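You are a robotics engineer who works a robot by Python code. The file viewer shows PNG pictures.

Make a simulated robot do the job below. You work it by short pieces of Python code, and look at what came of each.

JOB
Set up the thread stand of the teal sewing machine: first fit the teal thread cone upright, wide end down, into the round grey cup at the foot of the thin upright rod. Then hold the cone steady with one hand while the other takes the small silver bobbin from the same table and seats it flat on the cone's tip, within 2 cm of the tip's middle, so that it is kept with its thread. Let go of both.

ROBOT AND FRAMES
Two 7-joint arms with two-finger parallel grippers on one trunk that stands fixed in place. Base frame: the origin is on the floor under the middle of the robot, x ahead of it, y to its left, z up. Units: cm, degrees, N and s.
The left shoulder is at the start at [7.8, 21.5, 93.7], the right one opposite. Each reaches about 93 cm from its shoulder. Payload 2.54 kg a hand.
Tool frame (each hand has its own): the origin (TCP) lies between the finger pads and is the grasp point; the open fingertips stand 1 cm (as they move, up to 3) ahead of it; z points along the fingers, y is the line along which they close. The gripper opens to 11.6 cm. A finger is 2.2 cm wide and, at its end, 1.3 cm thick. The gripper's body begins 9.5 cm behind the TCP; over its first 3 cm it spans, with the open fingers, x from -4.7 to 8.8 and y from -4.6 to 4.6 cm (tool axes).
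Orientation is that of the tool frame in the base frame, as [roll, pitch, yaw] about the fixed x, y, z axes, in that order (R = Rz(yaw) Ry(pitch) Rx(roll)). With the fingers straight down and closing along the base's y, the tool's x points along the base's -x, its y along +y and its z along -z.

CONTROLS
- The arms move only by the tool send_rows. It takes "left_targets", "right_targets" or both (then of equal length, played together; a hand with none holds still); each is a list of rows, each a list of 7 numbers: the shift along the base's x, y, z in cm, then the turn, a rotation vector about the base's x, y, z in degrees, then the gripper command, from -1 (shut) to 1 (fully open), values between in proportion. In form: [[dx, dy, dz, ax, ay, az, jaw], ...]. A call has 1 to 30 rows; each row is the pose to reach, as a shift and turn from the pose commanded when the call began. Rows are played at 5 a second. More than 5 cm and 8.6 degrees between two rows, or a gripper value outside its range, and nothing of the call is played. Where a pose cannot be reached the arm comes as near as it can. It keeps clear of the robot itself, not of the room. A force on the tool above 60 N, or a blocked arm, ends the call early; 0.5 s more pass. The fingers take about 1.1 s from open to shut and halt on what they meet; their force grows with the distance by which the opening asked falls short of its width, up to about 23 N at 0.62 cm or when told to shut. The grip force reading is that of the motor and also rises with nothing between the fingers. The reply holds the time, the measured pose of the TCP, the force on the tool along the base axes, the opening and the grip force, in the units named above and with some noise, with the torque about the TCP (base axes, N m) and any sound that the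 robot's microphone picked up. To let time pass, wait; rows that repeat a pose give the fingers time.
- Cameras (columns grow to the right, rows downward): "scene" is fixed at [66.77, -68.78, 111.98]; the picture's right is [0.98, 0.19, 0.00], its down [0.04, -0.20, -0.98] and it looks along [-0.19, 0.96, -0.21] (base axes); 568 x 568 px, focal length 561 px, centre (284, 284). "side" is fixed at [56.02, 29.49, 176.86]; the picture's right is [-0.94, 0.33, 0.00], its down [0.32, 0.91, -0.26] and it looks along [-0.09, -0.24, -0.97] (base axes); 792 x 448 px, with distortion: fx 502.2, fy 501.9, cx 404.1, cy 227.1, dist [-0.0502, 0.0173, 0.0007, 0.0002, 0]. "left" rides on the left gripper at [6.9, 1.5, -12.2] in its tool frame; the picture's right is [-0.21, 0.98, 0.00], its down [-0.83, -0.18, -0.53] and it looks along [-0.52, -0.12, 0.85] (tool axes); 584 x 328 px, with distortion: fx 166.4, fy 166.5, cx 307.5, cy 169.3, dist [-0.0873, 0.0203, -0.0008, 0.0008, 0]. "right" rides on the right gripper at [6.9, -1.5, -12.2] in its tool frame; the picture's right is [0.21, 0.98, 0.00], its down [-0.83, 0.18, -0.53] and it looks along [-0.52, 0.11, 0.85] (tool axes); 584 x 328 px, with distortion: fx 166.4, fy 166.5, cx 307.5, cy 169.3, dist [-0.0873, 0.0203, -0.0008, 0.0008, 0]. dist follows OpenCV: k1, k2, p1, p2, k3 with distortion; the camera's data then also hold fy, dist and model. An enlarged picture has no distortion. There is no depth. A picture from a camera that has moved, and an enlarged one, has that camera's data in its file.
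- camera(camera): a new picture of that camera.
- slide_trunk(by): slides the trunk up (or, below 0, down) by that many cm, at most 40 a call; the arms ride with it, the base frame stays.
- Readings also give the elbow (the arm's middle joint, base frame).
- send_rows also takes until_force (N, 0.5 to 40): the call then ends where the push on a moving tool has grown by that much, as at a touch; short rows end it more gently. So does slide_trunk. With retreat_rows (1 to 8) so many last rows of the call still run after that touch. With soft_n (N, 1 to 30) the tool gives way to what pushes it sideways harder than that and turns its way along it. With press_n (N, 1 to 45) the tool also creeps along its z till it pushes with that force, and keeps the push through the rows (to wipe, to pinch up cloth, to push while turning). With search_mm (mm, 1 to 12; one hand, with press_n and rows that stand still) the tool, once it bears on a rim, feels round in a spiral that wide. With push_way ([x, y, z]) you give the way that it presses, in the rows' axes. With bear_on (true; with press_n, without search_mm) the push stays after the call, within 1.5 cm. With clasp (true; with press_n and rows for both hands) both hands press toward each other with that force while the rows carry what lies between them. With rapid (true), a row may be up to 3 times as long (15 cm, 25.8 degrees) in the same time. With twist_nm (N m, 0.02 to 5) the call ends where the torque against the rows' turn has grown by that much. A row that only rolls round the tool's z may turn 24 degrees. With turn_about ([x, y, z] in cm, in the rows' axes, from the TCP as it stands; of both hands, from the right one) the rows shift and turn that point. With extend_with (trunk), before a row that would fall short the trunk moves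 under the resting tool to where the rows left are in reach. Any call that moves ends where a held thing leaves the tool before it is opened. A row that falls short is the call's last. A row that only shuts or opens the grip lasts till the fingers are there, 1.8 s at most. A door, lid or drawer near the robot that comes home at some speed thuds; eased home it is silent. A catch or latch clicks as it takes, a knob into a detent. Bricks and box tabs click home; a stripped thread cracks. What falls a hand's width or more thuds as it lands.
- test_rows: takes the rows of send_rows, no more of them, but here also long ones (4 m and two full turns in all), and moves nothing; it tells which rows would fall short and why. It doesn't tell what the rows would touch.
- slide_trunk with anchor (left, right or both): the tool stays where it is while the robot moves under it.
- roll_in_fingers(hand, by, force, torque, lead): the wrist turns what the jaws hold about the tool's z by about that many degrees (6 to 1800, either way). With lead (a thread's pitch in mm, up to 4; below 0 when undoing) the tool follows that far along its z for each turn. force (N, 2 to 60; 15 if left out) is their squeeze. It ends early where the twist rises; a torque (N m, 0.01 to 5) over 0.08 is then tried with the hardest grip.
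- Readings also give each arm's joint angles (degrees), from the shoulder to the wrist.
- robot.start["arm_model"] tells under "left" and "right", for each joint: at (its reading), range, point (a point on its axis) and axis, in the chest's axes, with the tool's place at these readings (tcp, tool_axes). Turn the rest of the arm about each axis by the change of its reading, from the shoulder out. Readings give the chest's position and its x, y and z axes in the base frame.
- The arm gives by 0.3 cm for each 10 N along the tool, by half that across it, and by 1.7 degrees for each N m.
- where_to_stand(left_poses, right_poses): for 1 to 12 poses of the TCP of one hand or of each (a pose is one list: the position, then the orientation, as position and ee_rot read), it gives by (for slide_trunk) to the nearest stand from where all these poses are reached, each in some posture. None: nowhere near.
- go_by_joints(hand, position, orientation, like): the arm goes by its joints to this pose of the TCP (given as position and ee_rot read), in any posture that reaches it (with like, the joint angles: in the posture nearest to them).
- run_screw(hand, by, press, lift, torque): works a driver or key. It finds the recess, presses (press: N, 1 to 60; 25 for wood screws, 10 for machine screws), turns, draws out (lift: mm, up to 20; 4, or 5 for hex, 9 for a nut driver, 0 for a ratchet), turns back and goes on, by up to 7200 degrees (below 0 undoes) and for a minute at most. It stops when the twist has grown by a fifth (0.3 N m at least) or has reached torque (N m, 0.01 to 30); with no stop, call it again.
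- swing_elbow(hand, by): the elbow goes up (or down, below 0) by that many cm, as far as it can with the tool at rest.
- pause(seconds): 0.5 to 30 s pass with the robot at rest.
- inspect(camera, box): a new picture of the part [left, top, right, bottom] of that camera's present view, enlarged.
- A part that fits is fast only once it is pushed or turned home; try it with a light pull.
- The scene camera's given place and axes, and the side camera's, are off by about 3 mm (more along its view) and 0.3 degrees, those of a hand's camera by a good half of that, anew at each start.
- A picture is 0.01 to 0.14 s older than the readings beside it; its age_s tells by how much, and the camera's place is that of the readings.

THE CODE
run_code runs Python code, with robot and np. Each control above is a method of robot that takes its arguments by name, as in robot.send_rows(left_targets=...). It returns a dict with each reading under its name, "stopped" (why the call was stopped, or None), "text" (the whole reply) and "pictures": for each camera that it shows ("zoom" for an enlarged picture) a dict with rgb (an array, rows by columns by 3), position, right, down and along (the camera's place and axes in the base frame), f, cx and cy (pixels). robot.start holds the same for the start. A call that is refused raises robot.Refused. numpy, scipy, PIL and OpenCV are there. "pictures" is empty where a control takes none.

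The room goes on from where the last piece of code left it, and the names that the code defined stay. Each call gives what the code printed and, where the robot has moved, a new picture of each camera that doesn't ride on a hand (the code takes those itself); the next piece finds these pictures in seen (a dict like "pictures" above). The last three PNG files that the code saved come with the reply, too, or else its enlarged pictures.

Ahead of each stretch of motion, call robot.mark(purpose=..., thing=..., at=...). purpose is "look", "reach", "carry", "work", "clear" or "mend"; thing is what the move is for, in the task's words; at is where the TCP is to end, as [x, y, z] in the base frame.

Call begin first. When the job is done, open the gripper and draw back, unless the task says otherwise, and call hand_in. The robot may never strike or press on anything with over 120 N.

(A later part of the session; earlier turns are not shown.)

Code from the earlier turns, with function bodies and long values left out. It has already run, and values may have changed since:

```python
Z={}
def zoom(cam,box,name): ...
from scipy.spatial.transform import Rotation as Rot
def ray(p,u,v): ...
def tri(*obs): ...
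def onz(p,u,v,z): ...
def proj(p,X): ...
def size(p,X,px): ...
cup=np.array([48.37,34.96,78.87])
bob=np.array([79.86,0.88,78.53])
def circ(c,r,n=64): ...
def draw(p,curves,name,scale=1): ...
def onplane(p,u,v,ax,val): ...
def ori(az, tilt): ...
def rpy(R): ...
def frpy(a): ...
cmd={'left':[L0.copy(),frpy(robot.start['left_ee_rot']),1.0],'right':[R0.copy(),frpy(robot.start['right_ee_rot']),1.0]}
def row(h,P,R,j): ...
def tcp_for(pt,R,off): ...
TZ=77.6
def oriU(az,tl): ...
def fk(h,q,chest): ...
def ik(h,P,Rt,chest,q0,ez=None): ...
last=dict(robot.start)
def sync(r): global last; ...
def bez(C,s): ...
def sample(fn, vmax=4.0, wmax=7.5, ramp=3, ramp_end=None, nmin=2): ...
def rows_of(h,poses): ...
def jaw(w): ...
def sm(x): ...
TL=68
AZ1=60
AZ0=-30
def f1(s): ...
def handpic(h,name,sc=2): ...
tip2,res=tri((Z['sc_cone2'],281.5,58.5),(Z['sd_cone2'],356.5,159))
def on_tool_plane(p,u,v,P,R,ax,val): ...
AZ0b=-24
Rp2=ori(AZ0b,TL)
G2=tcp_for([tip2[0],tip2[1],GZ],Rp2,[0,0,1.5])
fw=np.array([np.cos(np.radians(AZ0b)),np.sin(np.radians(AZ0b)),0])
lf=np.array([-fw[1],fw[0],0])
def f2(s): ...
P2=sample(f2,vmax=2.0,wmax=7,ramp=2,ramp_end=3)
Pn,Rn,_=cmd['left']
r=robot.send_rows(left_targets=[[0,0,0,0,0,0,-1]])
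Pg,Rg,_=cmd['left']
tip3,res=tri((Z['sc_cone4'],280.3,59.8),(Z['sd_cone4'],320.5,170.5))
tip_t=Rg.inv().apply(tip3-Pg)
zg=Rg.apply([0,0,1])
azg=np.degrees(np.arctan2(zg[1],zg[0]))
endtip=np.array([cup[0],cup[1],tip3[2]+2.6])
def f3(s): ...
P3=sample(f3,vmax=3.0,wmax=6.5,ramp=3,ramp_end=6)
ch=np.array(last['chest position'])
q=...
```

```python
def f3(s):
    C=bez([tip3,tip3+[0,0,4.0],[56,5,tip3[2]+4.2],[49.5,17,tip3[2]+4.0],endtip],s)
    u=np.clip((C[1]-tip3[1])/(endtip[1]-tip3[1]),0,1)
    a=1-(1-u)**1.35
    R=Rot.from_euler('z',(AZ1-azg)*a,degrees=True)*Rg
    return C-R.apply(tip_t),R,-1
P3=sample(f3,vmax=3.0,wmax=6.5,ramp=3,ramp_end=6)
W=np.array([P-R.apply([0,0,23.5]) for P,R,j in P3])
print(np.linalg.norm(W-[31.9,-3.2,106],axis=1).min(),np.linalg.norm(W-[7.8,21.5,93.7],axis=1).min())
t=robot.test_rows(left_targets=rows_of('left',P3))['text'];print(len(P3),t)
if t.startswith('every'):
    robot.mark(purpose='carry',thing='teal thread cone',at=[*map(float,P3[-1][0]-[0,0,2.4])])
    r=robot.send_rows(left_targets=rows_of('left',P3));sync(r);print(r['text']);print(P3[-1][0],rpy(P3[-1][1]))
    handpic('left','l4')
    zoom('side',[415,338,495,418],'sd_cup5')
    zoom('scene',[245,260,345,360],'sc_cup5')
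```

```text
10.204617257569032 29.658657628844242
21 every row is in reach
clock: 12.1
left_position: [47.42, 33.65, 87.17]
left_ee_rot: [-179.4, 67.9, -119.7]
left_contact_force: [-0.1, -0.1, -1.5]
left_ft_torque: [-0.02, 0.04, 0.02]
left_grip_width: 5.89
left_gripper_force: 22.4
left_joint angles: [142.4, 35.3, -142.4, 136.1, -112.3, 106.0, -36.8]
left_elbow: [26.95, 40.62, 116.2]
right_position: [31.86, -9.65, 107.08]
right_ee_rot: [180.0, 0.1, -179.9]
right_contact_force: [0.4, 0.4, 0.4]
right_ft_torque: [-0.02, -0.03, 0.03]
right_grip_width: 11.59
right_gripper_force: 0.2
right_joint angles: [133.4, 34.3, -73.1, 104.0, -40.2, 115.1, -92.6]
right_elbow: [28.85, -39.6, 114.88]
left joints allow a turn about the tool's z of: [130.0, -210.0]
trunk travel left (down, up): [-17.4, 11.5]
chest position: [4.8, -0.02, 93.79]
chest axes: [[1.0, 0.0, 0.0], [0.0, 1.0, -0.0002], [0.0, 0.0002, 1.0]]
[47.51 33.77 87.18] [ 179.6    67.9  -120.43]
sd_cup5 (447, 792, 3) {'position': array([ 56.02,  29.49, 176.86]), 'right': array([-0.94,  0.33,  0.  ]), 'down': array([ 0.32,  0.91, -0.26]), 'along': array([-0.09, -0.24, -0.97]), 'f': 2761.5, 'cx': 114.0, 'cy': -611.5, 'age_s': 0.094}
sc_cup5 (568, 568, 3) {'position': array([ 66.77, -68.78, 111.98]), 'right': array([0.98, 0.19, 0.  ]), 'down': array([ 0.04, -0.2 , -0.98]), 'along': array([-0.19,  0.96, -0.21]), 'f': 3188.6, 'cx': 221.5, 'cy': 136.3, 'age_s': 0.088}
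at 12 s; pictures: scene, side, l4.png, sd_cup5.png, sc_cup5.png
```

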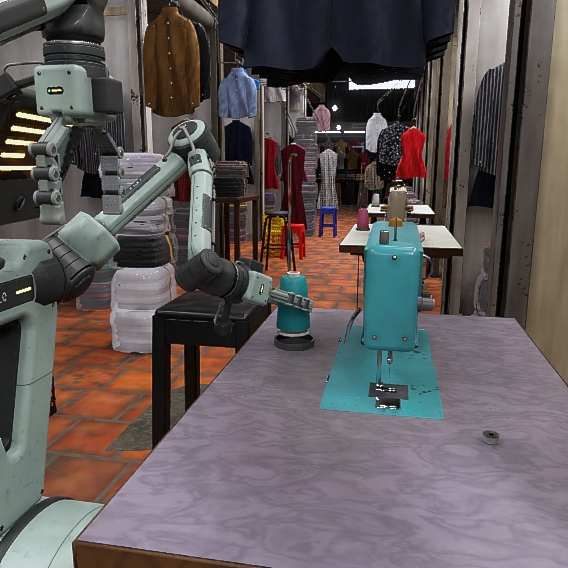

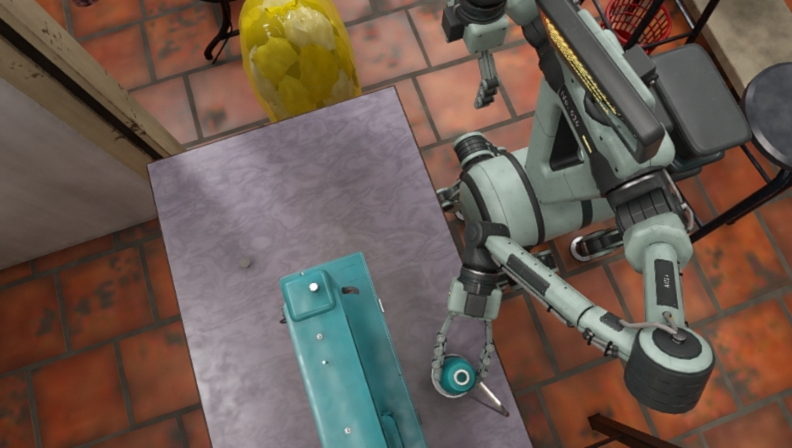

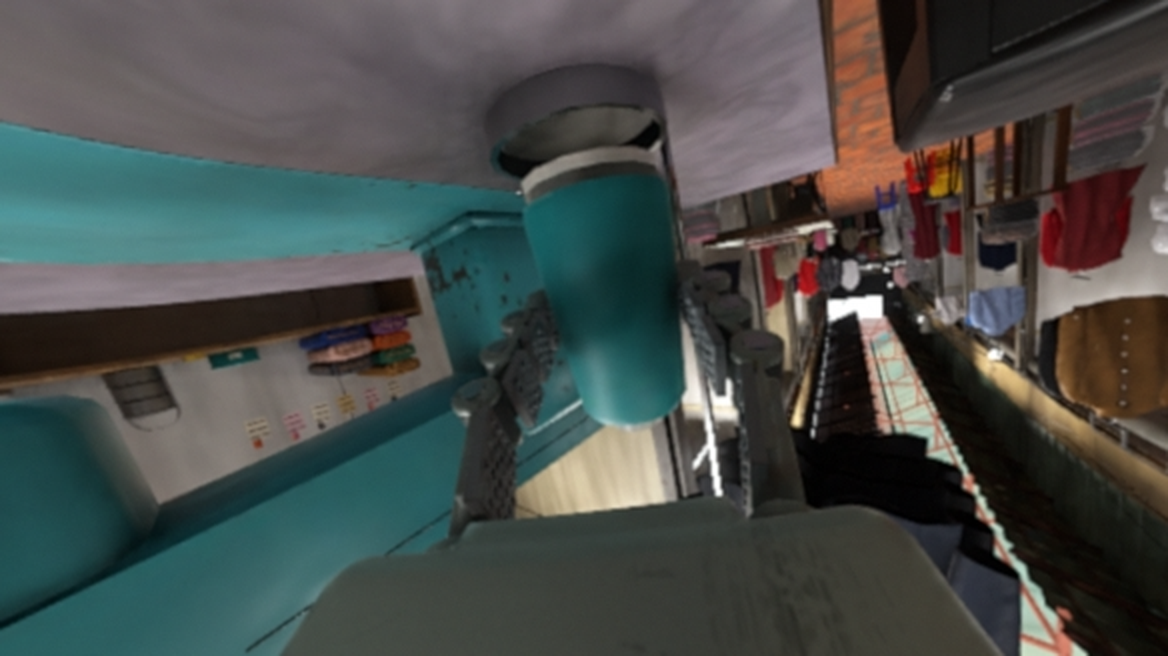

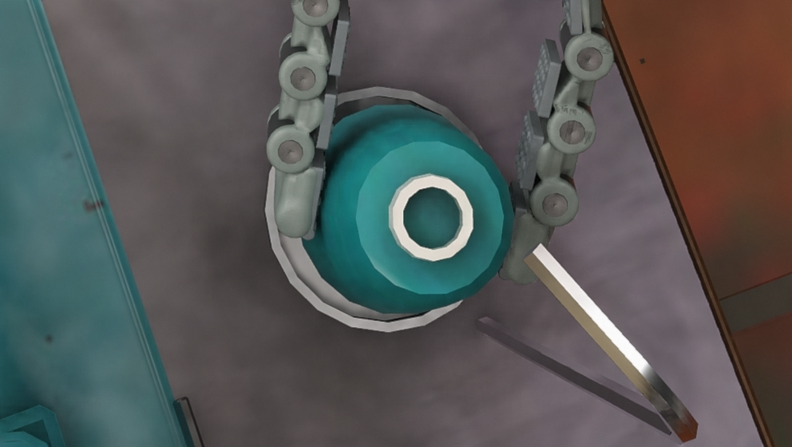

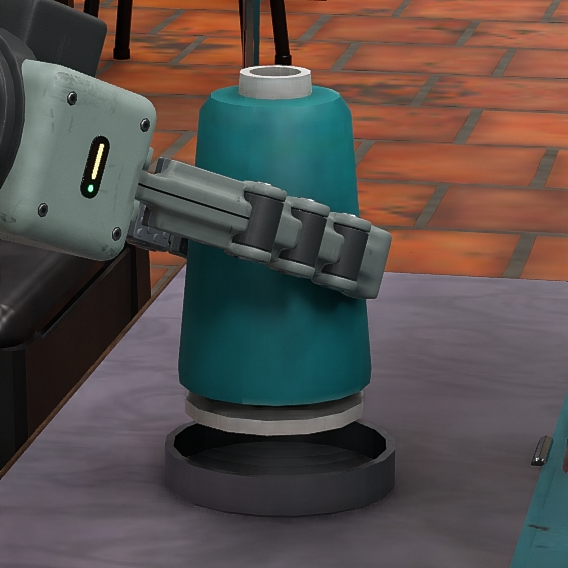

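```python
tip5,res=tri((Z['sc_cup5'],275,71.5),(Z['sd_cup5'],433,217));print(tip5,res,tip5-cup)
Pn,Rn,_=cmd['left'];print('by kinematics',Pn+Rn.apply(tip_t),'axis',(Rn*Rg.inv()).apply([0,0,1])*57.3)
print('base x in scene',onplane(Z['sc_cup5'],274.5,408,1,tip5[1]),onplane(Z['sc_cup5'],275,71.5,1,tip5[1]),'cup',onplane(Z['sc_cup5'],280,440,1,cup[1]))
c0=onz(Z['sd_cup5'],433,217,tip5[2]);print(c0,onz(Z['sd_cup'],318.5,180,cup[2]))
draw(Z['sd_cup5'],[circ(c0,1.2),circ(c0-[0,0,10.3],3.3),circ(onz(Z['sd_cup'],318.5,180,cup[2]),4.0)],'a.png',2)
```

```text
[48.12 34.95 91.92] [0.17, 0.17] [-0.25 -0.01 13.05]
by kinematics [48.26 34.85 92.02] axis [-0.33  0.19 57.3 ]
base x in scene [48.32 34.95 80.13] [48.29 34.95 91.91] cup [48.51 34.96 78.99]
[47.95 34.92 91.92] [48.24 34.94 78.87]
at 12 s; pictures: a.png
```

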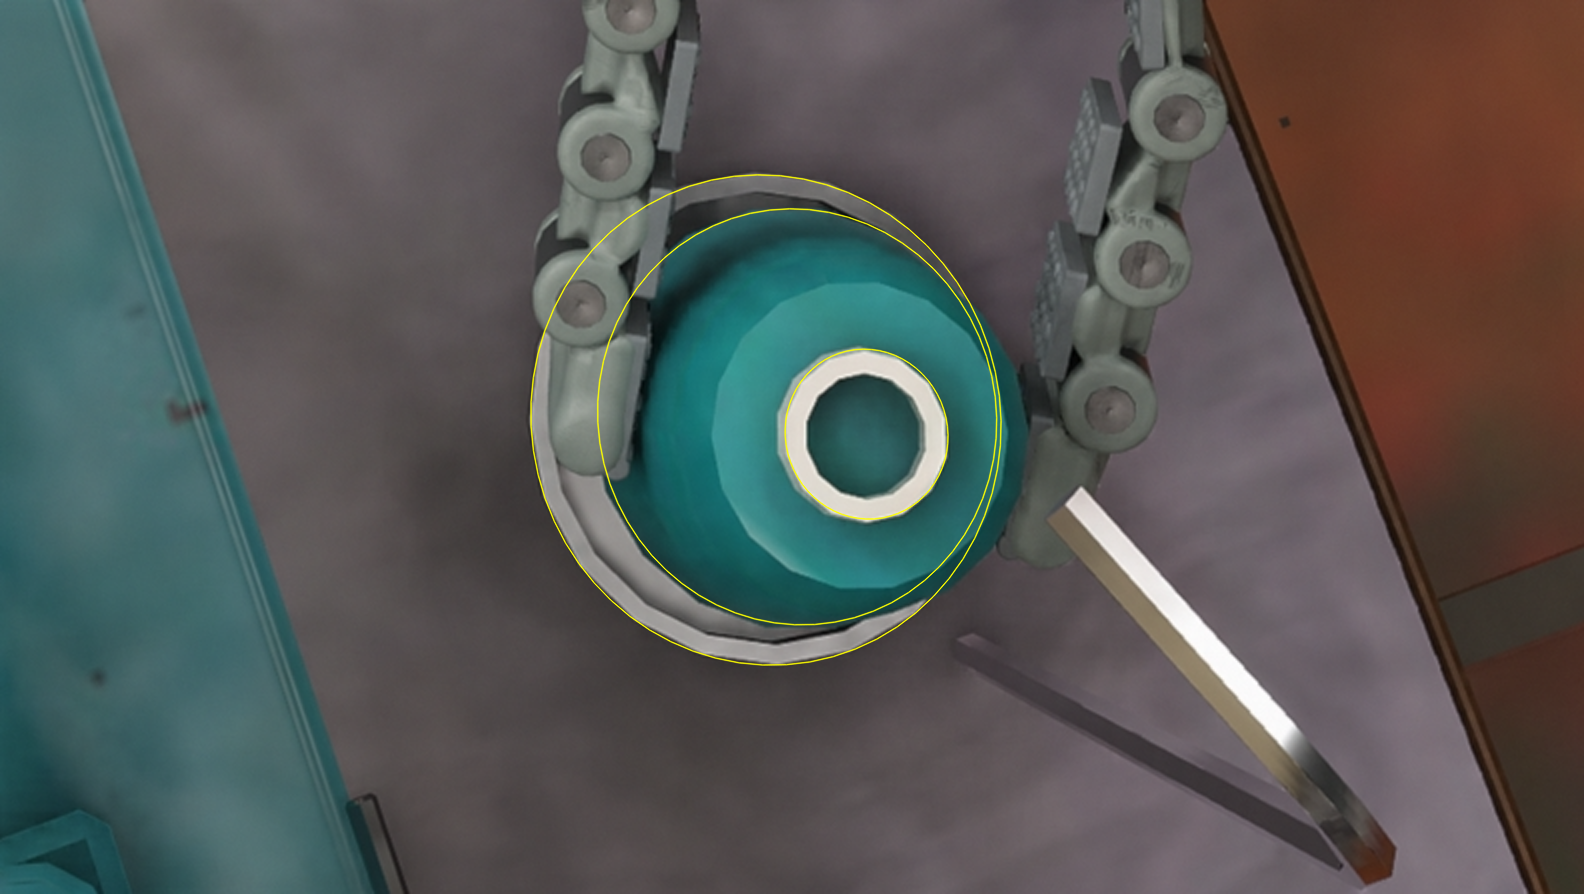

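```python
rows=[[0.12,0,-0.3,0,0,0,-1]]+[[0.22,0.02,-d,0,0,0,-1] for d in (0.75,1.2,1.6,1.9,2.1,2.25,2.4,2.52,2.64,2.76)]
robot.mark(purpose='carry',thing='teal thread cone',at=[*map(float,Pn+[0.22,0.02,-2.4])])
r=robot.send_rows(left_targets=rows,until_force=3.5);sync(r);print(r['text'])
handpic('left','l5')
zoom('side',[415,338,495,418],'sd_cup6')
zoom('scene',[245,260,345,360],'sc_cup6')
```

```text
clock: 14.5
left_position: [47.75, 33.68, 85.05]
left_ee_rot: [-179.5, 68.0, -119.8]
left_contact_force: [1.0, 0.8, 0.7]
left_ft_torque: [0.02, -0.01, 0.01]
left_grip_width: 5.89
left_gripper_force: 23.4
left_joint angles: [138.9, 34.3, -143.5, 135.9, -114.4, 105.8, -33.7]
left_elbow: [28.62, 40.19, 115.0]
right_position: [31.86, -9.67, 107.08]
right_ee_rot: [180.0, 0.1, -179.9]
right_contact_force: [0.2, 1.0, 0.3]
right_ft_torque: [0.01, 0.01, 0.02]
right_grip_width: 11.59
right_gripper_force: 0.1
right_joint angles: [133.4, 34.3, -73.1, 104.0, -40.2, 115.1, -92.6]
right_elbow: [28.85, -39.6, 114.88]
left joints allow a turn about the tool's z of: [140.0, -210.0]
trunk travel left (down, up): [-17.4, 11.5]
chest position: [4.8, -0.03, 93.79]
chest axes: [[1.0, 0.0, 0.0], [0.0, 1.0, 0.0], [0.0, 0.0, 1.0]]
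stopped in row 9 (left hand): the force on the tool changed by as much as was asked; the commanded pose now lies on the row's line, as far along as the tool got
sd_cup6 (447, 792, 3) {'position': array([ 56.02,  29.49, 176.86]), 'right': array([-0.94,  0.33,  0.  ]), 'down': array([ 0.32,  0.91, -0.26]), 'along': array([-0.09, -0.24, -0.97]), 'f': 2761.5, 'cx': 114.0, 'cy': -611.5, 'age_s': 0.109}
sc_cup6 (568, 568, 3) {'position': array([ 66.77, -68.78, 111.98]), 'right': array([0.98, 0.19, 0.  ]), 'down': array([ 0.04, -0.2 , -0.98]), 'along': array([-0.19,  0.96, -0.21]), 'f': 3188.6, 'cx': 221.5, 'cy': 136.3, 'age_s': 0.102}
at 14 s; pictures: scene, side, l5.png, sd_cup6.png, sc_cup6.png
```

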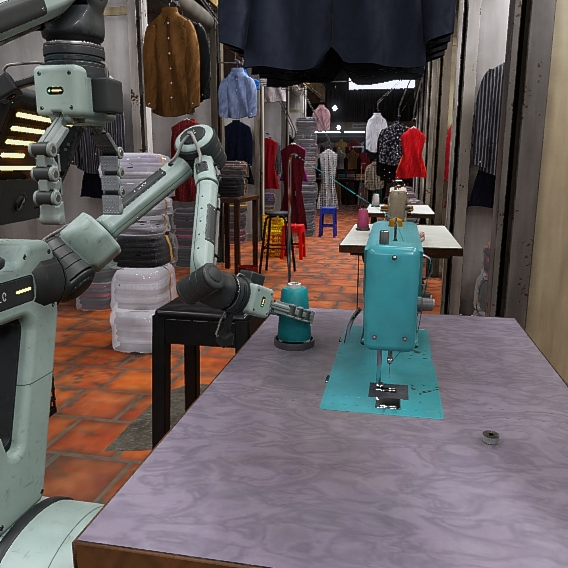

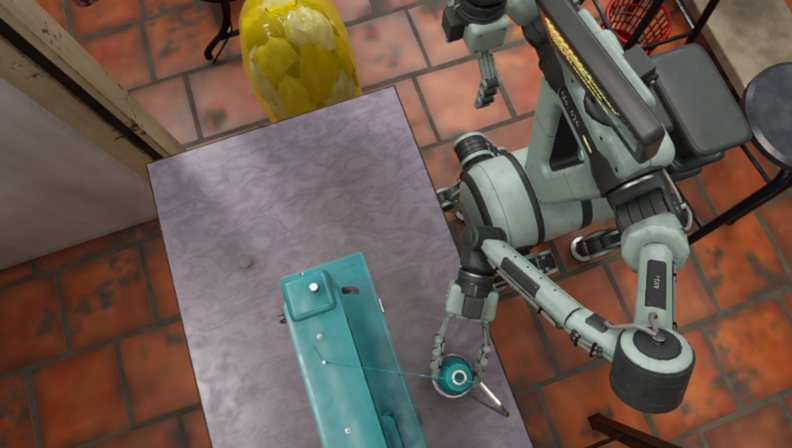

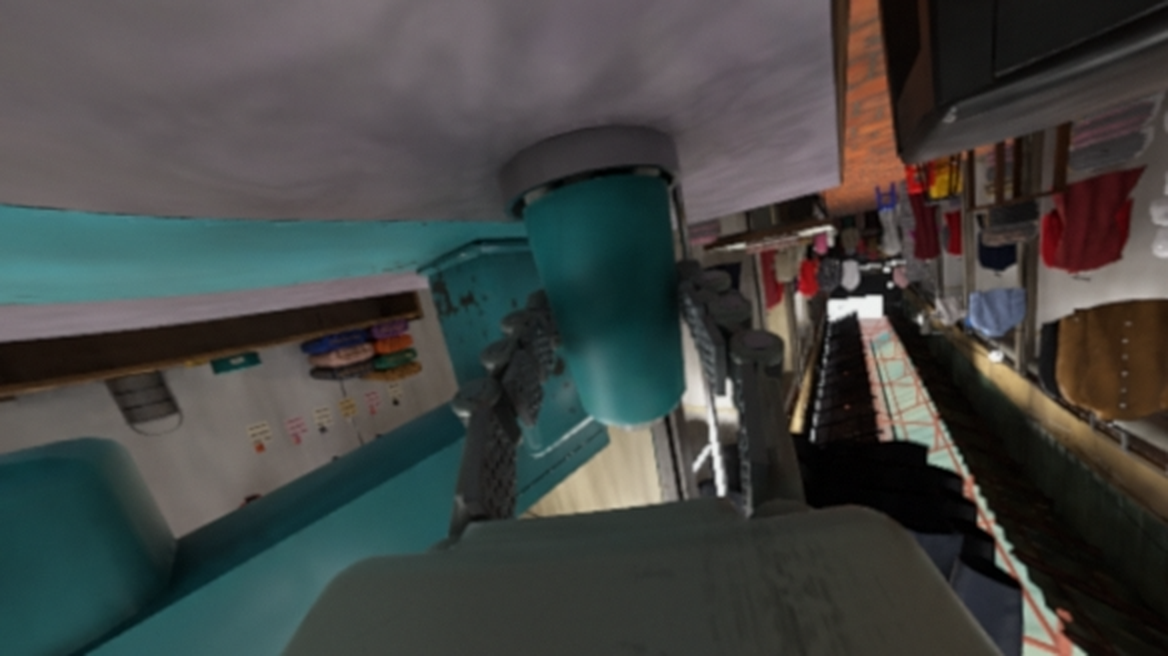

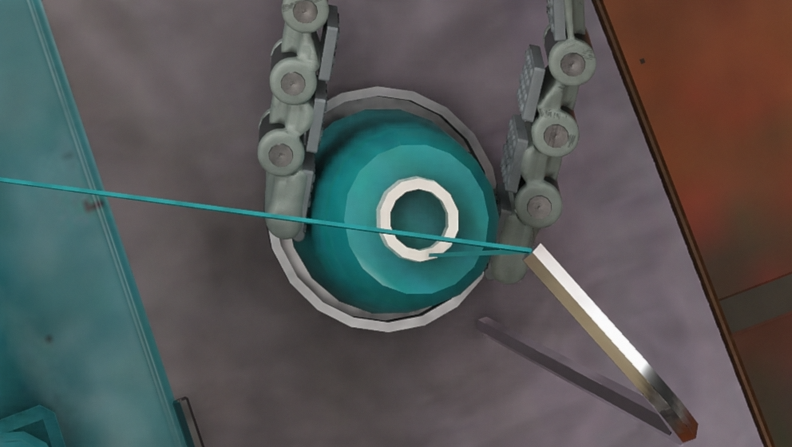

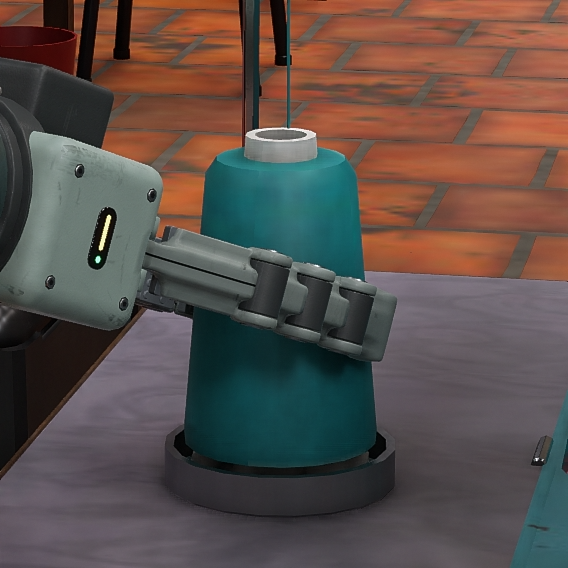

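```python
tip6,res=tri((Z['sc_cup6'],281,134.5),(Z['sd_cup6'],419.5,219));print(tip6,res,tip6-cup)
TR=34;AZB=45;ZT=3.0
# point of the hand that is to lie at the bobbin's underside middle: 0.2 ahead of and 0.12 under the pads' lowest corner
def bob_off(tl):
    R=oriU(0,tl);return np.array([-1.1,0,ZT])+R.inv().apply([0.2,0,-0.12])
Rb=oriU(AZB,TR);B=tcp_for([bob[0],bob[1],TZ],Rb,bob_off(TR));print(B,bob_off(TR))
Pr,Rr,_=cmd['right']
axB=np.array([np.sin(np.radians(AZB)),-np.cos(np.radians(AZB)),0])
H=B+[0,0,2.0]
def f4(s):
    a=min(1,s/0.9);a=1-(1-a)**1.2
    R=Rot.from_rotvec(axB*TR*a,degrees=True)*ori((AZB-180)*a,0)
    return bez([Pr,Pr+[20,0,-3],H+[-3,-2,9],H],s),R,1+(jaw(4.2)-1)*sm(s/0.7)
print((f4(1)[1]*Rb.inv()).magnitude())
P4=sample(f4,vmax=4.0,wmax=8,ramp=3,ramp_end=4)
print(len(P4),robot.test_rows(right_targets=rows_of('right',P4))['text'])
for azT in (85,90,95,100,105,110):
    Rt=oriU(azT,TR);T=tcp_for(tip6,Rt,bob_off(TR))
    ps=P4[::2]+[(B,Rb,0),(B+[0,-1,8],Rb,0),([62,0,97],oriU(55,TR),0),([54,10,100],oriU(70,TR),0),([53,24,99],oriU(azT,TR),0),(T+[0,0,2],Rt,0),(T,Rt,0)]
    print(azT,len(ps),robot.test_rows(right_targets=rows_of('right',ps))['text'])
zoom('side',[215,233,275,293],'sd_bob2')
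```

```text
[48.32 35.   89.75] [0.17, 0.17] [-0.05  0.04 10.88]
[79.18  0.2  80.82] [-1.    0.    3.21]
9.020562075079396e-17
23 every row is in reach
85 19 every row is in reach
90 19 every row is in reach
95 19 every row is in reach
100 19 every row is in reach
105 19 every row is in reach
110 19 every row is in reach
sd_bob2 (447, 792, 3) {'position': array([ 56.02,  29.49, 176.86]), 'right': array([-0.94,  0.33,  0.  ]), 'down': array([ 0.32,  0.91, -0.26]), 'along': array([-0.09, -0.24, -0.97]), 'f': 3710.4, 'cx': 1578.2, 'cy': -43.4, 'age_s': 0.109}
at 14 s; pictures: scene, side, sd_bob2.png
```

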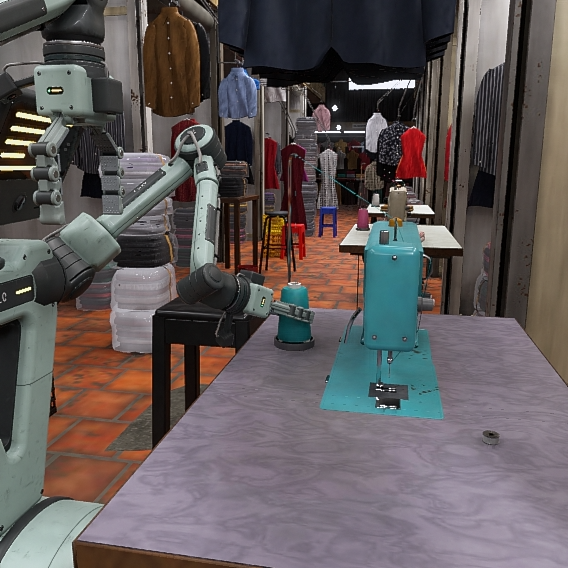

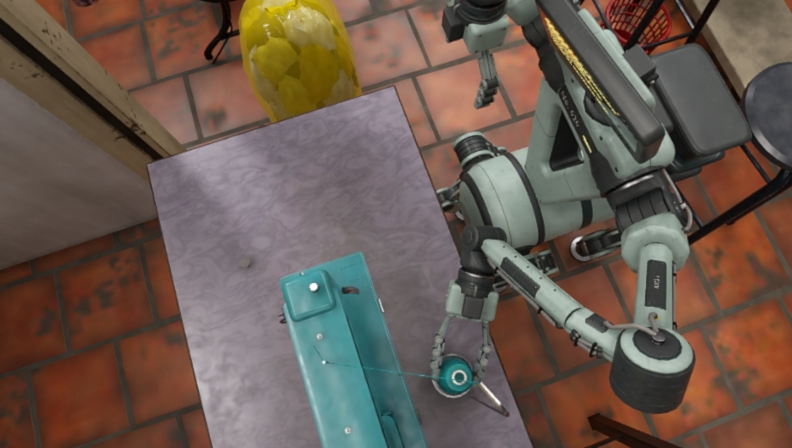

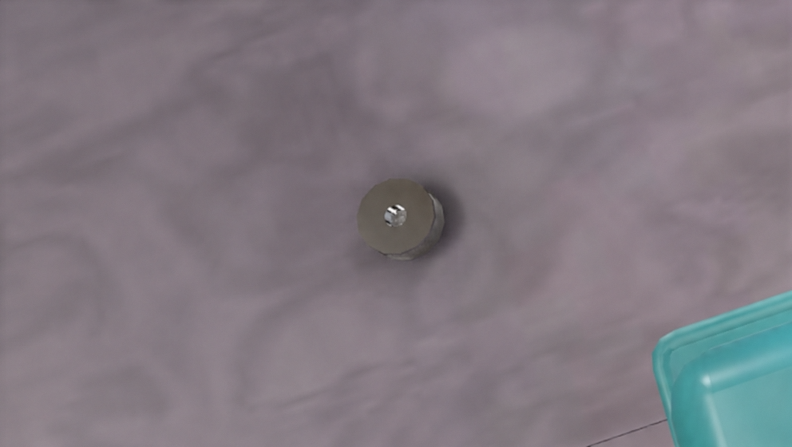

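```python
robot.mark(purpose='reach',thing='small silver bobbin',at=[*map(float,B)])
r=robot.send_rows(right_targets=rows_of('right',P4));sync(r);print(r['text']);print(H,rpy(Rb))
Z['r1']=robot.camera(camera='right')['pictures']['right']
zoom('right',[262,105,352,195],'r_bob3')
zoom('scene',[445,375,535,465],'sc_bob3')
zoom('side',[205,223,285,303],'sd_bob3')
```

```text
clock: 19.5
left_position: [47.74, 33.67, 85.06]
left_ee_rot: [-179.5, 67.9, -119.7]
left_contact_force: [-0.1, -0.4, -0.6]
left_ft_torque: [-0.01, 0.07, -0.02]
left_grip_width: 5.89
left_gripper_force: 23.0
left_joint angles: [139.0, 34.3, -143.4, 135.9, -114.2, 105.8, -33.8]
left_elbow: [28.69, 40.35, 114.91]
right_position: [79.1, 0.33, 82.92]
right_ee_rot: [180.0, -34.0, 45.0]
right_contact_force: [0.8, 0.5, 0.7]
right_ft_torque: [-0.01, 0.0, 0.04]
right_grip_width: 4.21
right_gripper_force: 0.0
right_joint angles: [107.3, 12.2, -111.8, 51.3, -58.9, 53.8, -12.1]
right_elbow: [40.94, -27.17, 103.44]
right joints allow a turn about the tool's z of: [200.0, -160.0]
trunk travel left (down, up): [-17.4, 11.5]
chest position: [4.91, 0.05, 93.62]
chest axes: [[1.0, 0.0, 0.0], [0.0, 1.0, 0.0], [0.0, 0.0, 1.0]]
[79.18  0.2  82.82] [180. -34.  45.]
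r_bob3 (327, 584, 3) {'position': array([77.46,  0.68, 96.78]), 'right': array([ 0.82, -0.57,  0.12]), 'down': array([-0.57, -0.82, -0.02]), 'along': array([ 0.11, -0.05, -0.99]), 'f': 596.2, 'cx': 294.0, 'cy': 234.4, 'age_s': 0.031}
sc_bob3 (568, 568, 3) {'position': array([ 66.77, -68.78, 111.98]), 'right': array([0.98, 0.19, 0.  ]), 'down': array([ 0.04, -0.2 , -0.98]), 'along': array([-0.19,  0.96, -0.21]), 'f': 3542.9, 'cx': -1016.1, 'cy': -574.3, 'age_s': 0.098}
sd_bob3 (447, 792, 3) {'position': array([ 56.02,  29.49, 176.86]), 'right': array([-0.94,  0.33,  0.  ]), 'down': array([ 0.32,  0.91, -0.26]), 'along': array([-0.09, -0.24, -0.97]), 'f': 2781.9, 'cx': 1282.8, 'cy': 23.0, 'age_s': 0.105}
at 19 s; pictures: scene, side, r_bob3.png, sc_bob3.png, sd_bob3.png
```

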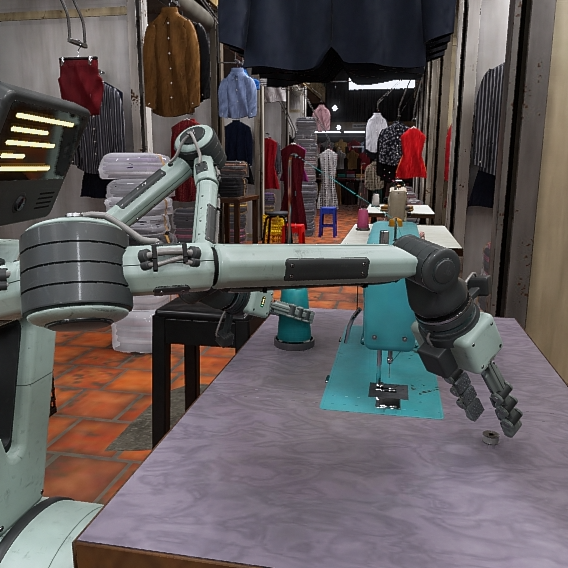

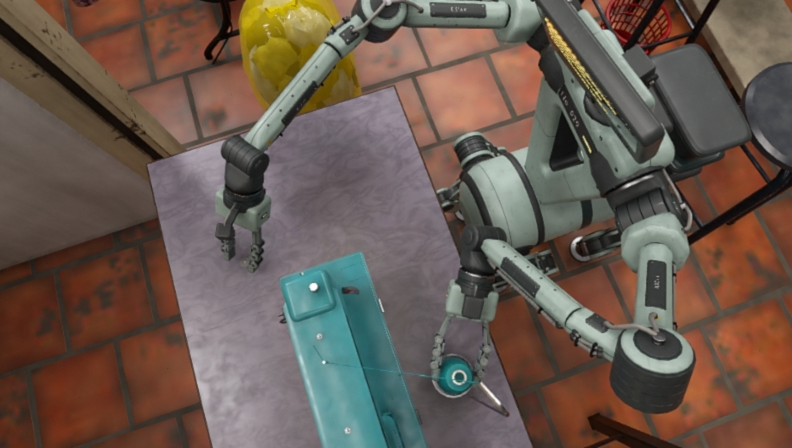

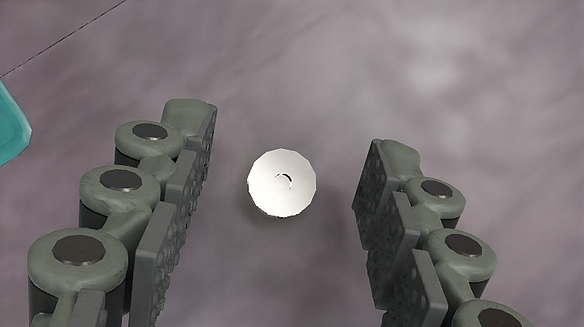

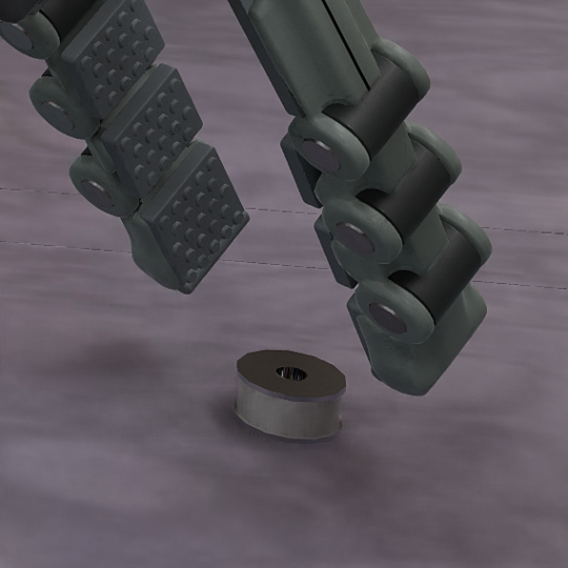

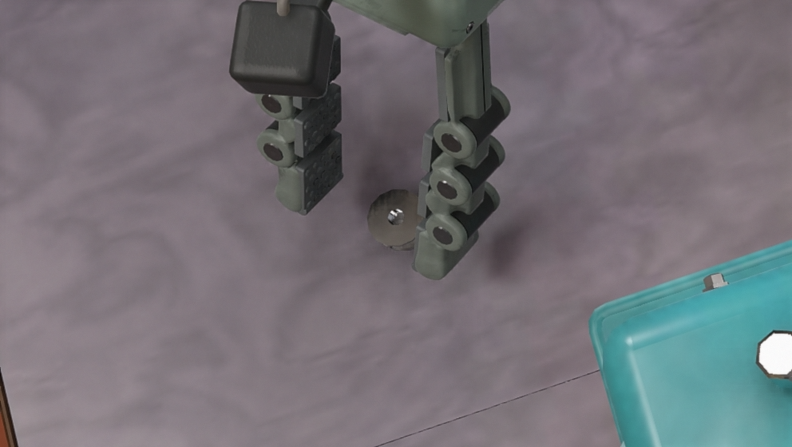

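```python
Pr,Rr,_=cmd['right']
b3,res=tri((Z['sc_bob3'],291,373.5),(Z['sd_bob3'],395.5,217),(Z['r_bob3'],282,183));print('bob',b3,res,'hand cam only',onz(Z['r_bob3'],282,183,78.53))
print('bob size hand',size(Z['r_bob3'],b3,68.5))
print('scene: left pad corners')
for uv in [(189,294),(250,217),(214,146),(153,221)]:
    X=on_tool_plane(Z['sc_bob3'],*uv,Pr,Rr,1,-2.1);print(X,Pr+Rr.apply(X))
print('hand: right pad corners')
for uv in [(352,208),(373,140),(387,177)]:
    X=on_tool_plane(Z['r_bob3'],*uv,Pr,Rr,1,2.1);print(X,Pr+Rr.apply(X))
print('side: right pad corners')
for uv in [(343,176),(305,214),(342,132),(303,168)]:
    X=on_tool_plane(Z['sd_bob3'],*uv,Pr,Rr,1,2.1);print(X,Pr+Rr.apply(X))
X,res=tri((Z['sc_bob3'],250,217),(Z['r_bob3'],217,107),(Z['sd_bob3'],412,267));print('left fwd corner',X,res,Rr.inv().apply(X-Pr))
for sy in(-1,1):
  for sx in (-1,1):
    X=Pr+Rr.apply([1.1*sx,2.1*sy,3.0]);print(sx,sy,X,proj(Z['r_bob3'],X),proj(Z['sc_bob3'],X),proj(Z['sd_bob3'],X))
print(proj(Z['r_bob3'],b3),proj(Z['sc_bob3'],b3),proj(Z['sd_bob3'],b3))
```

```text
bob [79.94  1.02 78.52] [0.05, 0.22, 0.22] hand cam only [80.07  1.21 78.53]
bob size hand 2.1119486434908246
scene: left pad corners
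[-1.38 -2.1   3.29] [78.1   2.3  79.42]
[ 0.83 -2.1   3.29] [79.4   3.6  80.65]
[ 0.75 -2.1   0.93] [78.42  2.62 82.56]
[-1.4  -2.1   0.91] [77.15  1.35 81.38]
hand: right pad corners
[-1.05  2.1   3.03] [81.17 -0.57 79.81]
[1.11 2.1  3.05] [82.44  0.7  81.01]
[1.26 2.1  0.54] [81.54 -0.2  83.18]
side: right pad corners
[-1.43  2.1   2.9 ] [80.89 -0.85 79.72]
[0.76 2.1  2.87] [82.17  0.43 80.97]
[-1.3   2.1   0.47] [80.   -1.74 81.8 ]
[0.9  2.1  0.32] [81.24 -0.5  83.16]
left fwd corner [79.34  3.59 80.73] [0.09, 0.24, 0.25] [ 0.83 -2.14  3.2 ]
-1 -1 [78.16  2.36 79.82] [207.89 182.51] [192.81 275.33] [439.84 233.92]
1 -1 [79.45  3.65 81.05] [219.42 109.6 ] [253.53 198.65] [403.03 273.83]
-1 1 [81.13 -0.61 79.82] [351.67 209.9 ] [371.84 353.9 ] [337.54 183.35]
1 1 [82.42  0.68 81.05] [373.07 141.12] [433.62 272.67] [299.21 222.23]
[281.81 190.25] [289.79 371.43] [392.74 222.32]
at 19 s; pictures: none, as the robot has not moved
```

```python
b4,res=tri((Z['sc_bob3'],291+3.6,373.5-18.5),(Z['sd_bob3'],395.5-5.6,217+7.8),(Z['r_bob3'],282+0.7,183+1.8));print(b4,res)
# bobbin height from the scene picture: front edge top and bottom
fe=b4+[-0.2,-1.03,0]
print(onplane(Z['sc_bob'],290,283,1,fe[1]-0.3),onplane(Z['sc_bob'],284,351,1,fe[1]-0.3))
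low=Pr+Rr.apply([-1.1,0,3.03]);print('lowest corner',low)
fwB=np.array([np.cos(np.radians(AZB)),np.sin(np.radians(AZB)),0]);lfB=np.array([-fwB[1],fwB[0],0])
print('bobbin rel. lowest corner: fwd',(b4-low)@fwB,'left',(b4-low)@lfB,'top z',(b4-low)[2])
```

```text
[80.01  1.15 78.81] [0.02, 0.03, 0.01]
[79.72 -0.18 78.54] [79.72 -0.18 77.56]
lowest corner [79.65  0.88 79.79]
bobbin rel. lowest corner: fwd 0.44067024966037516 left -0.06680260628400485 top z -0.9800928950182168
at 19 s; pictures: none, as the robot has not moved
```

```python
d=0.22*fwB-0.07*lfB
j=jaw(4.2)
rows=[[*map(float,d[:2]*a),-z,0,0,0,j] for a,z in [(0.4,0.4),(0.8,0.9),(1,1.35),(1,1.65),(1,1.78)]]
robot.mark(purpose='reach',thing='small silver bobbin',at=[*map(float,Pr+d+[0,0,-1.78])])
r=robot.send_rows(right_targets=rows,until_force=4);sync(r);print(r['stopped'],r['right_position'],r['right_ee_rot'],r['right_contact_force'])
P_,R_,_=cmd['right'];low=P_+R_.apply([-1.1,0,3.03]);print(low,(b4-low)@fwB,(b4-low)@lfB,(b4-low)[2])
zoom('right',[262,105,352,195],'r_bob4')
zoom('scene',[455,395,525,465],'sc_bob4')
```

```text
None [79.45, 0.37, 80.96] [180.0, -34.0, 45.0] [0.0, 0.8, 0.9]
[80.    0.92 77.83] 0.1648986049976156 0.15240049588383095 0.9799071049817911
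r_bob4 (327, 584, 3) {'position': array([77.66,  0.72, 94.96]), 'right': array([ 0.82, -0.57,  0.12]), 'down': array([-0.57, -0.82, -0.02]), 'along': array([ 0.11, -0.05, -0.99]), 'f': 596.2, 'cx': 294.0, 'cy': 234.4, 'age_s': 0.047}
sc_bob4 (568, 568, 3) {'position': array([ 66.77, -68.78, 111.98]), 'right': array([0.98, 0.19, 0.  ]), 'down': array([ 0.04, -0.2 , -0.98]), 'along': array([-0.19,  0.96, -0.21]), 'f': 4555.1, 'cx': -1387.5, 'cy': -900.7, 'age_s': 0.114}
at 21 s; pictures: scene, side, r_bob4.png, sc_bob4.png
```

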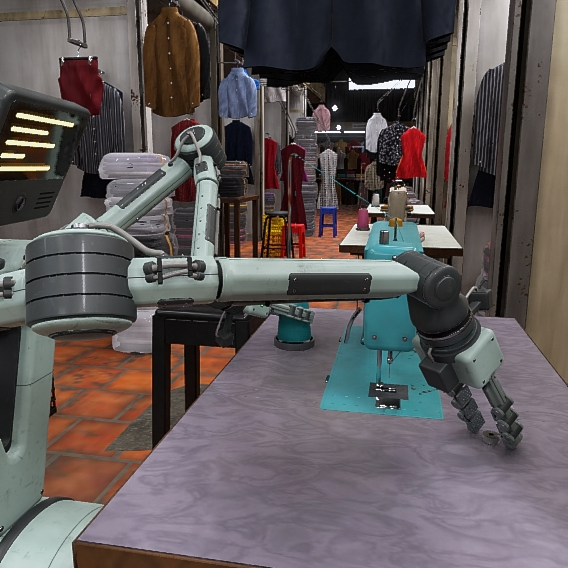

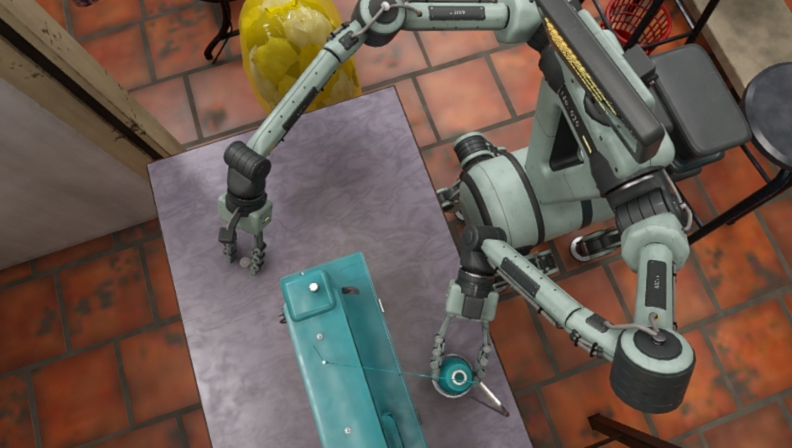

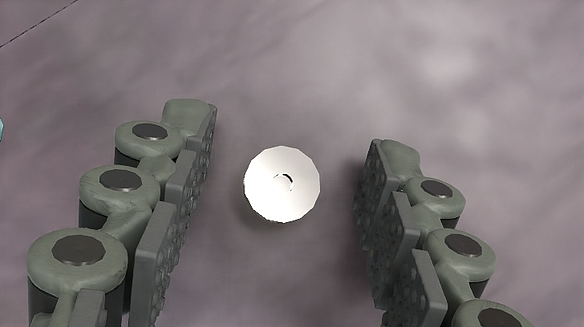

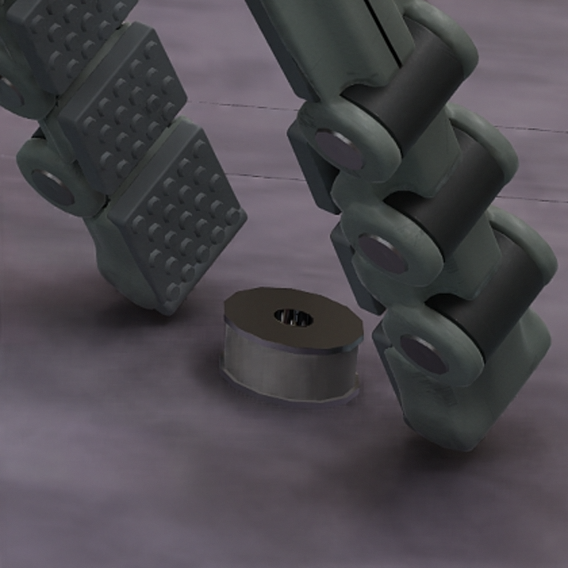

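```python
d=0.06*lfB
r=robot.send_rows(right_targets=[[float(d[0]),float(d[1]),0.07,0,0,0,jaw(3.2)],[float(d[0]),float(d[1]),0.07,0,0,0,-1]]);sync(r);print(r['text'])
zoom('right',[262,105,352,195],'r_bob5')
zoom('scene',[455,395,525,465],'sc_bob5')
```

```text
clock: 22.0
left_position: [47.74, 33.67, 85.05]
left_ee_rot: [-179.6, 68.0, -119.8]
left_contact_force: [0.6, -0.1, -0.1]
left_ft_torque: [0.02, 0.05, 0.01]
left_grip_width: 5.89
left_gripper_force: 22.6
left_joint angles: [139.0, 34.3, -143.4, 135.9, -114.2, 105.8, -33.8]
left_elbow: [28.47, 40.12, 115.06]
right_position: [79.37, 0.4, 81.11]
right_ee_rot: [180.0, -34.0, 45.0]
right_contact_force: [0.4, 0.0, -0.1]
right_ft_torque: [-0.02, -0.01, 0.01]
right_grip_width: 2.02
right_gripper_force: 22.8
right_joint angles: [105.7, 11.9, -112.0, 51.0, -59.5, 52.5, -12.3]
right_elbow: [41.08, -27.06, 102.48]
right joints allow a turn about the tool's z of: [200.0, -160.0]
trunk travel left (down, up): [-17.4, 11.5]
chest position: [4.91, 0.05, 93.62]
chest axes: [[1.0, 0.0, 0.0], [0.0, 1.0, 0.0], [0.0, 0.0, 1.0]]
r_bob5 (327, 584, 3) {'position': array([77.62,  0.74, 95.05]), 'right': array([ 0.82, -0.57,  0.12]), 'down': array([-0.57, -0.82, -0.02]), 'along': array([ 0.11, -0.05, -0.99]), 'f': 596.2, 'cx': 294.0, 'cy': 234.4, 'age_s': 0.046}
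sc_bob5 (568, 568, 3) {'position': array([ 66.77, -68.78, 111.98]), 'right': array([0.98, 0.19, 0.  ]), 'down': array([ 0.04, -0.2 , -0.98]), 'along': array([-0.19,  0.96, -0.21]), 'f': 4555.1, 'cx': -1387.5, 'cy': -900.7, 'age_s': 0.113}
at 22 s; pictures: scene, side, r_bob5.png, sc_bob5.png
```

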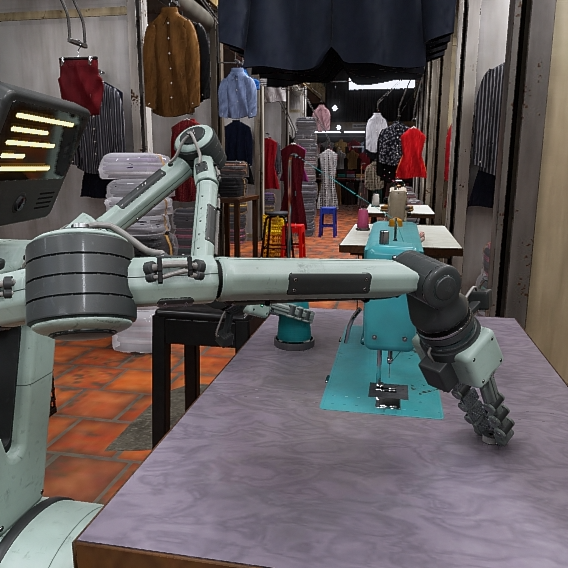

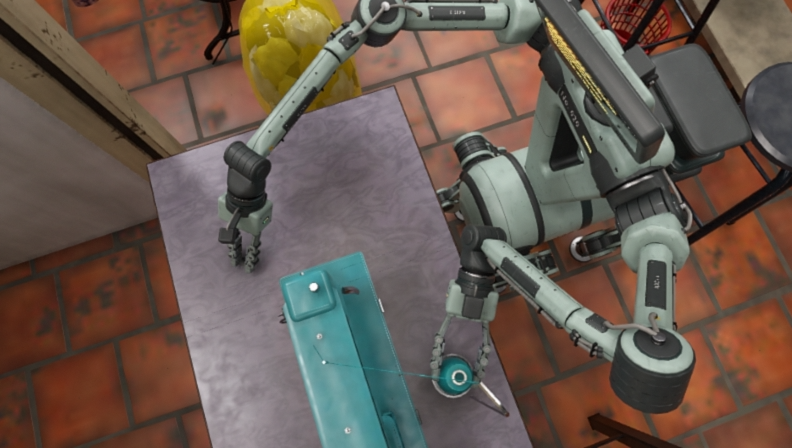

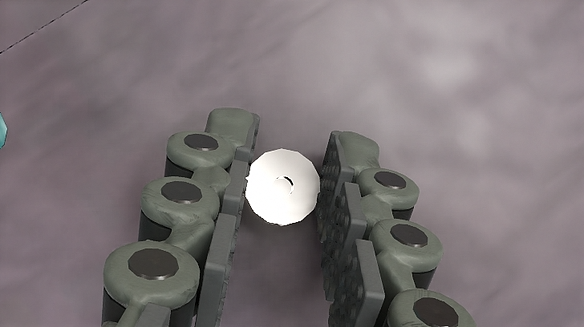

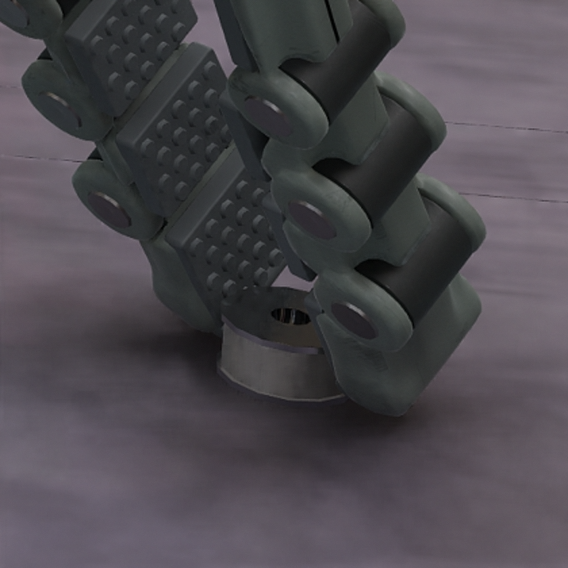

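```python
Pb,Rbb,_=cmd['right']
bt=onz(Z['r_bob5'],283+0.7,187+1.8,78.83);print(bt)
bob_t=Rbb.inv().apply(bt-[0,0,0.95]-Pb);print('bobbin underside in tool',bob_t)
def grid(x,y,z,n=4): return np.array(np.meshgrid(np.linspace(*x,n),np.linspace(*y,n),np.linspace(*z,n+2))).reshape(3,-1).T
def boxes(w,side): return [((-1.1,1.1),(-w/2-1.3,w/2+1.3),(0.5,3.3)),((-1.4,1.4),(-w/2-2.2,w/2+2.2),(-9.5,1.2)),((-3.2,3.2),(-4.6,4.6),(-15,-9.5)),((-5,-3),(-1.9,1.9),(-14,-10)),((3,8.8),(side*1.5-1.6,side*1.5+1.6),(-15,-11)),((-3.4,3.4),(-3.4,3.4),(-18,-15)),((-4,4),(-4,4),(-26.5,-18))]
def dbox(X,b):
    lo,hi=np.array(b).T;return np.linalg.norm(np.maximum(0,np.maximum(lo-X,X-hi)),axis=1).min()
def dseg(X,a,b):
    a=np.array(a,float);b=np.array(b,float);t=np.clip((X-a)@(b-a)/((b-a)@(b-a)),0,1);return np.linalg.norm(X-a-t[:,None]*(b-a),axis=1).min()
MACH=[((62.5,71),(11,60),(85,101)),((64.5,67.5),(14,27),(100,103.7)),((59.5,62.5),(14,16),(84.5,91)),((71,74),(15,22),(89,99))]
def clear_r(P,R,w=2.1,PL=None,RL=None,wl=5.9):
    X=P+R.apply(np.vstack([grid(*b) for b in boxes(w,-1)]))
    if PL is None: PL,RL,_=cmd['left']
    XL=RL.inv().apply(X-PL)
    return np.array([min(dbox(X,b) for b in MACH),min(dbox(XL,b) for b in boxes(wl,1)),min(dseg(X,[46.4,39.6,77],[46.5,39.5,114]),dseg(X,[46.5,39.5,114],[48.5,34.9,114])),min(dseg(X,[48.4,36.3,90],[48.5,35,114]),dseg(X,[48.5,35,114],[66.9,25.9,103.3]))])
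AZT=95
tipK=np.array([48.42,35.1,90.0]);b0=bt-[0,0,0.95];hov=tipK+[0,0,1.2]
def f5(s):
    C=bez([b0,b0+[-1,-1,9],[58,-10,95],[50,4,100],[53,20,97],hov+[1.0,-4,4],hov],s)
    a=sm((s-0.15)/0.8)
    R=Rot.from_euler('z',(AZT-AZB)*a,degrees=True)*Rbb
    return C-R.apply(bob_t),R,-1
P5=sample(f5,vmax=3.6,wmax=7,ramp=3,ramp_end=6)
q=np.array(last['right_joint angles']);ch=np.array(last['chest position'])
for P,R,j in P5:
    q,e,pts=ik('right',P,R,ch,q)
    print(P+R.apply(bob_t),'clr mach/left/rod/thread',clear_r(P,R),'elbow',pts[3],q.round(0),round(e,2))
print(len(P5),robot.test_rows(right_targets=rows_of('right',P5+[(P5[-1][0]-[0,0,1.6],P5[-1][1],-1)]))['text'])
```

```text
[79.91  1.06 78.83]
bobbin underside in tool [-1.11 -0.08  3.15]
[79.74  0.93 78.74] clr mach/left/rod/thread [ 9.85 32.27 45.2  26.12] elbow [ 41.22 -27.33 102.85] [ 107.   13. -112.   52.  -59.   53.  -12.] 0.0
[79.07  0.55 80.33] clr mach/left/rod/thread [10.02 32.09 44.91 25.82] elbow [ 40.77 -28.08 103.89] [ 109.   14. -112.   54.  -59.   54.  -11.] 0.0
[77.56 -0.09 82.42] clr mach/left/rod/thread [ 9.57 31.37 44.11 25.47] elbow [ 39.87 -29.63 105.49] [ 112.   17. -112.   59.  -60.   54.   -8.] 0.0
[75.08 -0.86 84.83] clr mach/left/rod/thread [ 9.28 29.78 42.79 25.24] elbow [ 38.41 -31.78 107.49] [ 116.   20. -113.   66.  -60.   55.   -5.] 0.0
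[72.32 -1.37 86.99] clr mach/left/rod/thread [ 9.44 28.09 41.41 25.2 ] elbow [ 36.81 -33.69 109.24] [ 120.   23. -113.   73.  -60.   55.   -2.] 0.0
[69.38 -1.51 88.98] clr mach/left/rod/thread [ 9.56 26.21 39.76 25.29] elbow [ 35.26 -35.3  110.64] [ 123.   26. -112.   79.  -60.   56.    1.] 0.0
[66.35 -1.16 90.82] clr mach/left/rod/thread [ 9.23 24.11 37.8  25.43] elbow [ 33.88 -36.51 111.73] [ 126.   28. -111.   84.  -60.   57.    2.] 0.0
[63.34 -0.21 92.49] clr mach/left/rod/thread [ 8.3  21.98 35.59 25.21] elbow [ 32.85 -37.2  112.57] [ 128.   30. -110.   88.  -58.   59.    2.] 0.0
[60.5   1.44 93.94] clr mach/left/rod/thread [ 7.24 19.74 33.07 24.2 ] elbow [ 32.31 -37.24 113.24] [ 130.   30. -108.   90.  -57.   60.    1.] 0.0
[58.    3.76 95.08] clr mach/left/rod/thread [ 6.64 16.76 30.23 22.86] elbow [ 32.33 -36.54 113.75] [ 130.   29. -105.   91.  -55.   61.   -1.] 0.0
[55.95  6.61 95.87] clr mach/left/rod/thread [ 5.12 13.6  27.17 21.19] elbow [ 32.86 -35.13 114.11] [ 130.   26. -103.   91.  -53.   62.   -3.] 0.0
[54.35  9.79 96.33] clr mach/left/rod/thread [ 4.91 10.8  23.98 18.89] elbow [ 33.72 -33.13 114.27] [ 129.   23. -101.   89.  -51.   62.   -5.] 0.0
[53.12 13.15 96.49] clr mach/left/rod/thread [ 5.91  8.39 20.73 16.73] elbow [ 34.75 -30.67 114.21] [128.  18. -99.  86. -50.  63.  -8.] 0.0
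[52.18 16.59 96.41] clr mach/left/rod/thread [ 6.86  6.26 17.46 14.47] elbow [ 35.77 -27.85 113.92] [126.  14. -97.  82. -49.  63. -11.] 0.0
[51.43 20.06 96.11] clr mach/left/rod/thread [ 7.65  4.42 14.21 12.34] elbow [ 36.67 -24.77 113.4 ] [125.   9. -95.  78. -48.  64. -15.] 0.0
[50.79 23.51 95.6 ] clr mach/left/rod/thread [ 8.34  3.55 11.02  9.23] elbow [ 37.34 -21.49 112.68] [123.   3. -94.  73. -47.  65. -18.] 0.0
[50.23 26.74 94.92] clr mach/left/rod/thread [8.17 2.72 8.09 6.34] elbow [ 37.69 -18.29 111.84] [122.  -2. -93.  67. -47.  66. -22.] 0.0
[49.73 29.43 94.16] clr mach/left/rod/thread [8.03 2.88 5.83 4.15] elbow [ 37.76 -15.57 111.04] [120.  -6. -93.  63. -47.  67. -24.] 0.0
[49.29 31.57 93.37] clr mach/left/rod/thread [8.05 3.73 4.45 2.63] elbow [ 37.65 -13.41 110.35] [120. -10. -93.  59. -47.  67. -26.] 0.0
[48.91 33.18 92.59] clr mach/left/rod/thread [8.21 4.38 3.55 1.14] elbow [ 37.49 -11.87 109.82] [119. -13. -93.  57. -47.  67. -26.] 0.0
[48.63 34.27 91.91] clr mach/left/rod/thread [8.44 4.75 3.   0.64] elbow [ 37.36 -10.89 109.45] [118. -14. -93.  56. -47.  66. -26.] 0.0
[48.47 34.88 91.41] clr mach/left/rod/thread [8.56 4.45 2.8  0.18] elbow [ 37.29 -10.35 109.2 ] [118. -15. -93.  55. -47.  66. -26.] 0.0
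[48.42 35.1  91.2 ] clr mach/left/rod/thread [8.61 4.32 2.79 0.15] elbow [ 37.28 -10.16 109.1 ] [118. -16. -93.  55. -47.  66. -26.] 0.0
23 every row is in reach
at 22 s; pictures: scene, side
```

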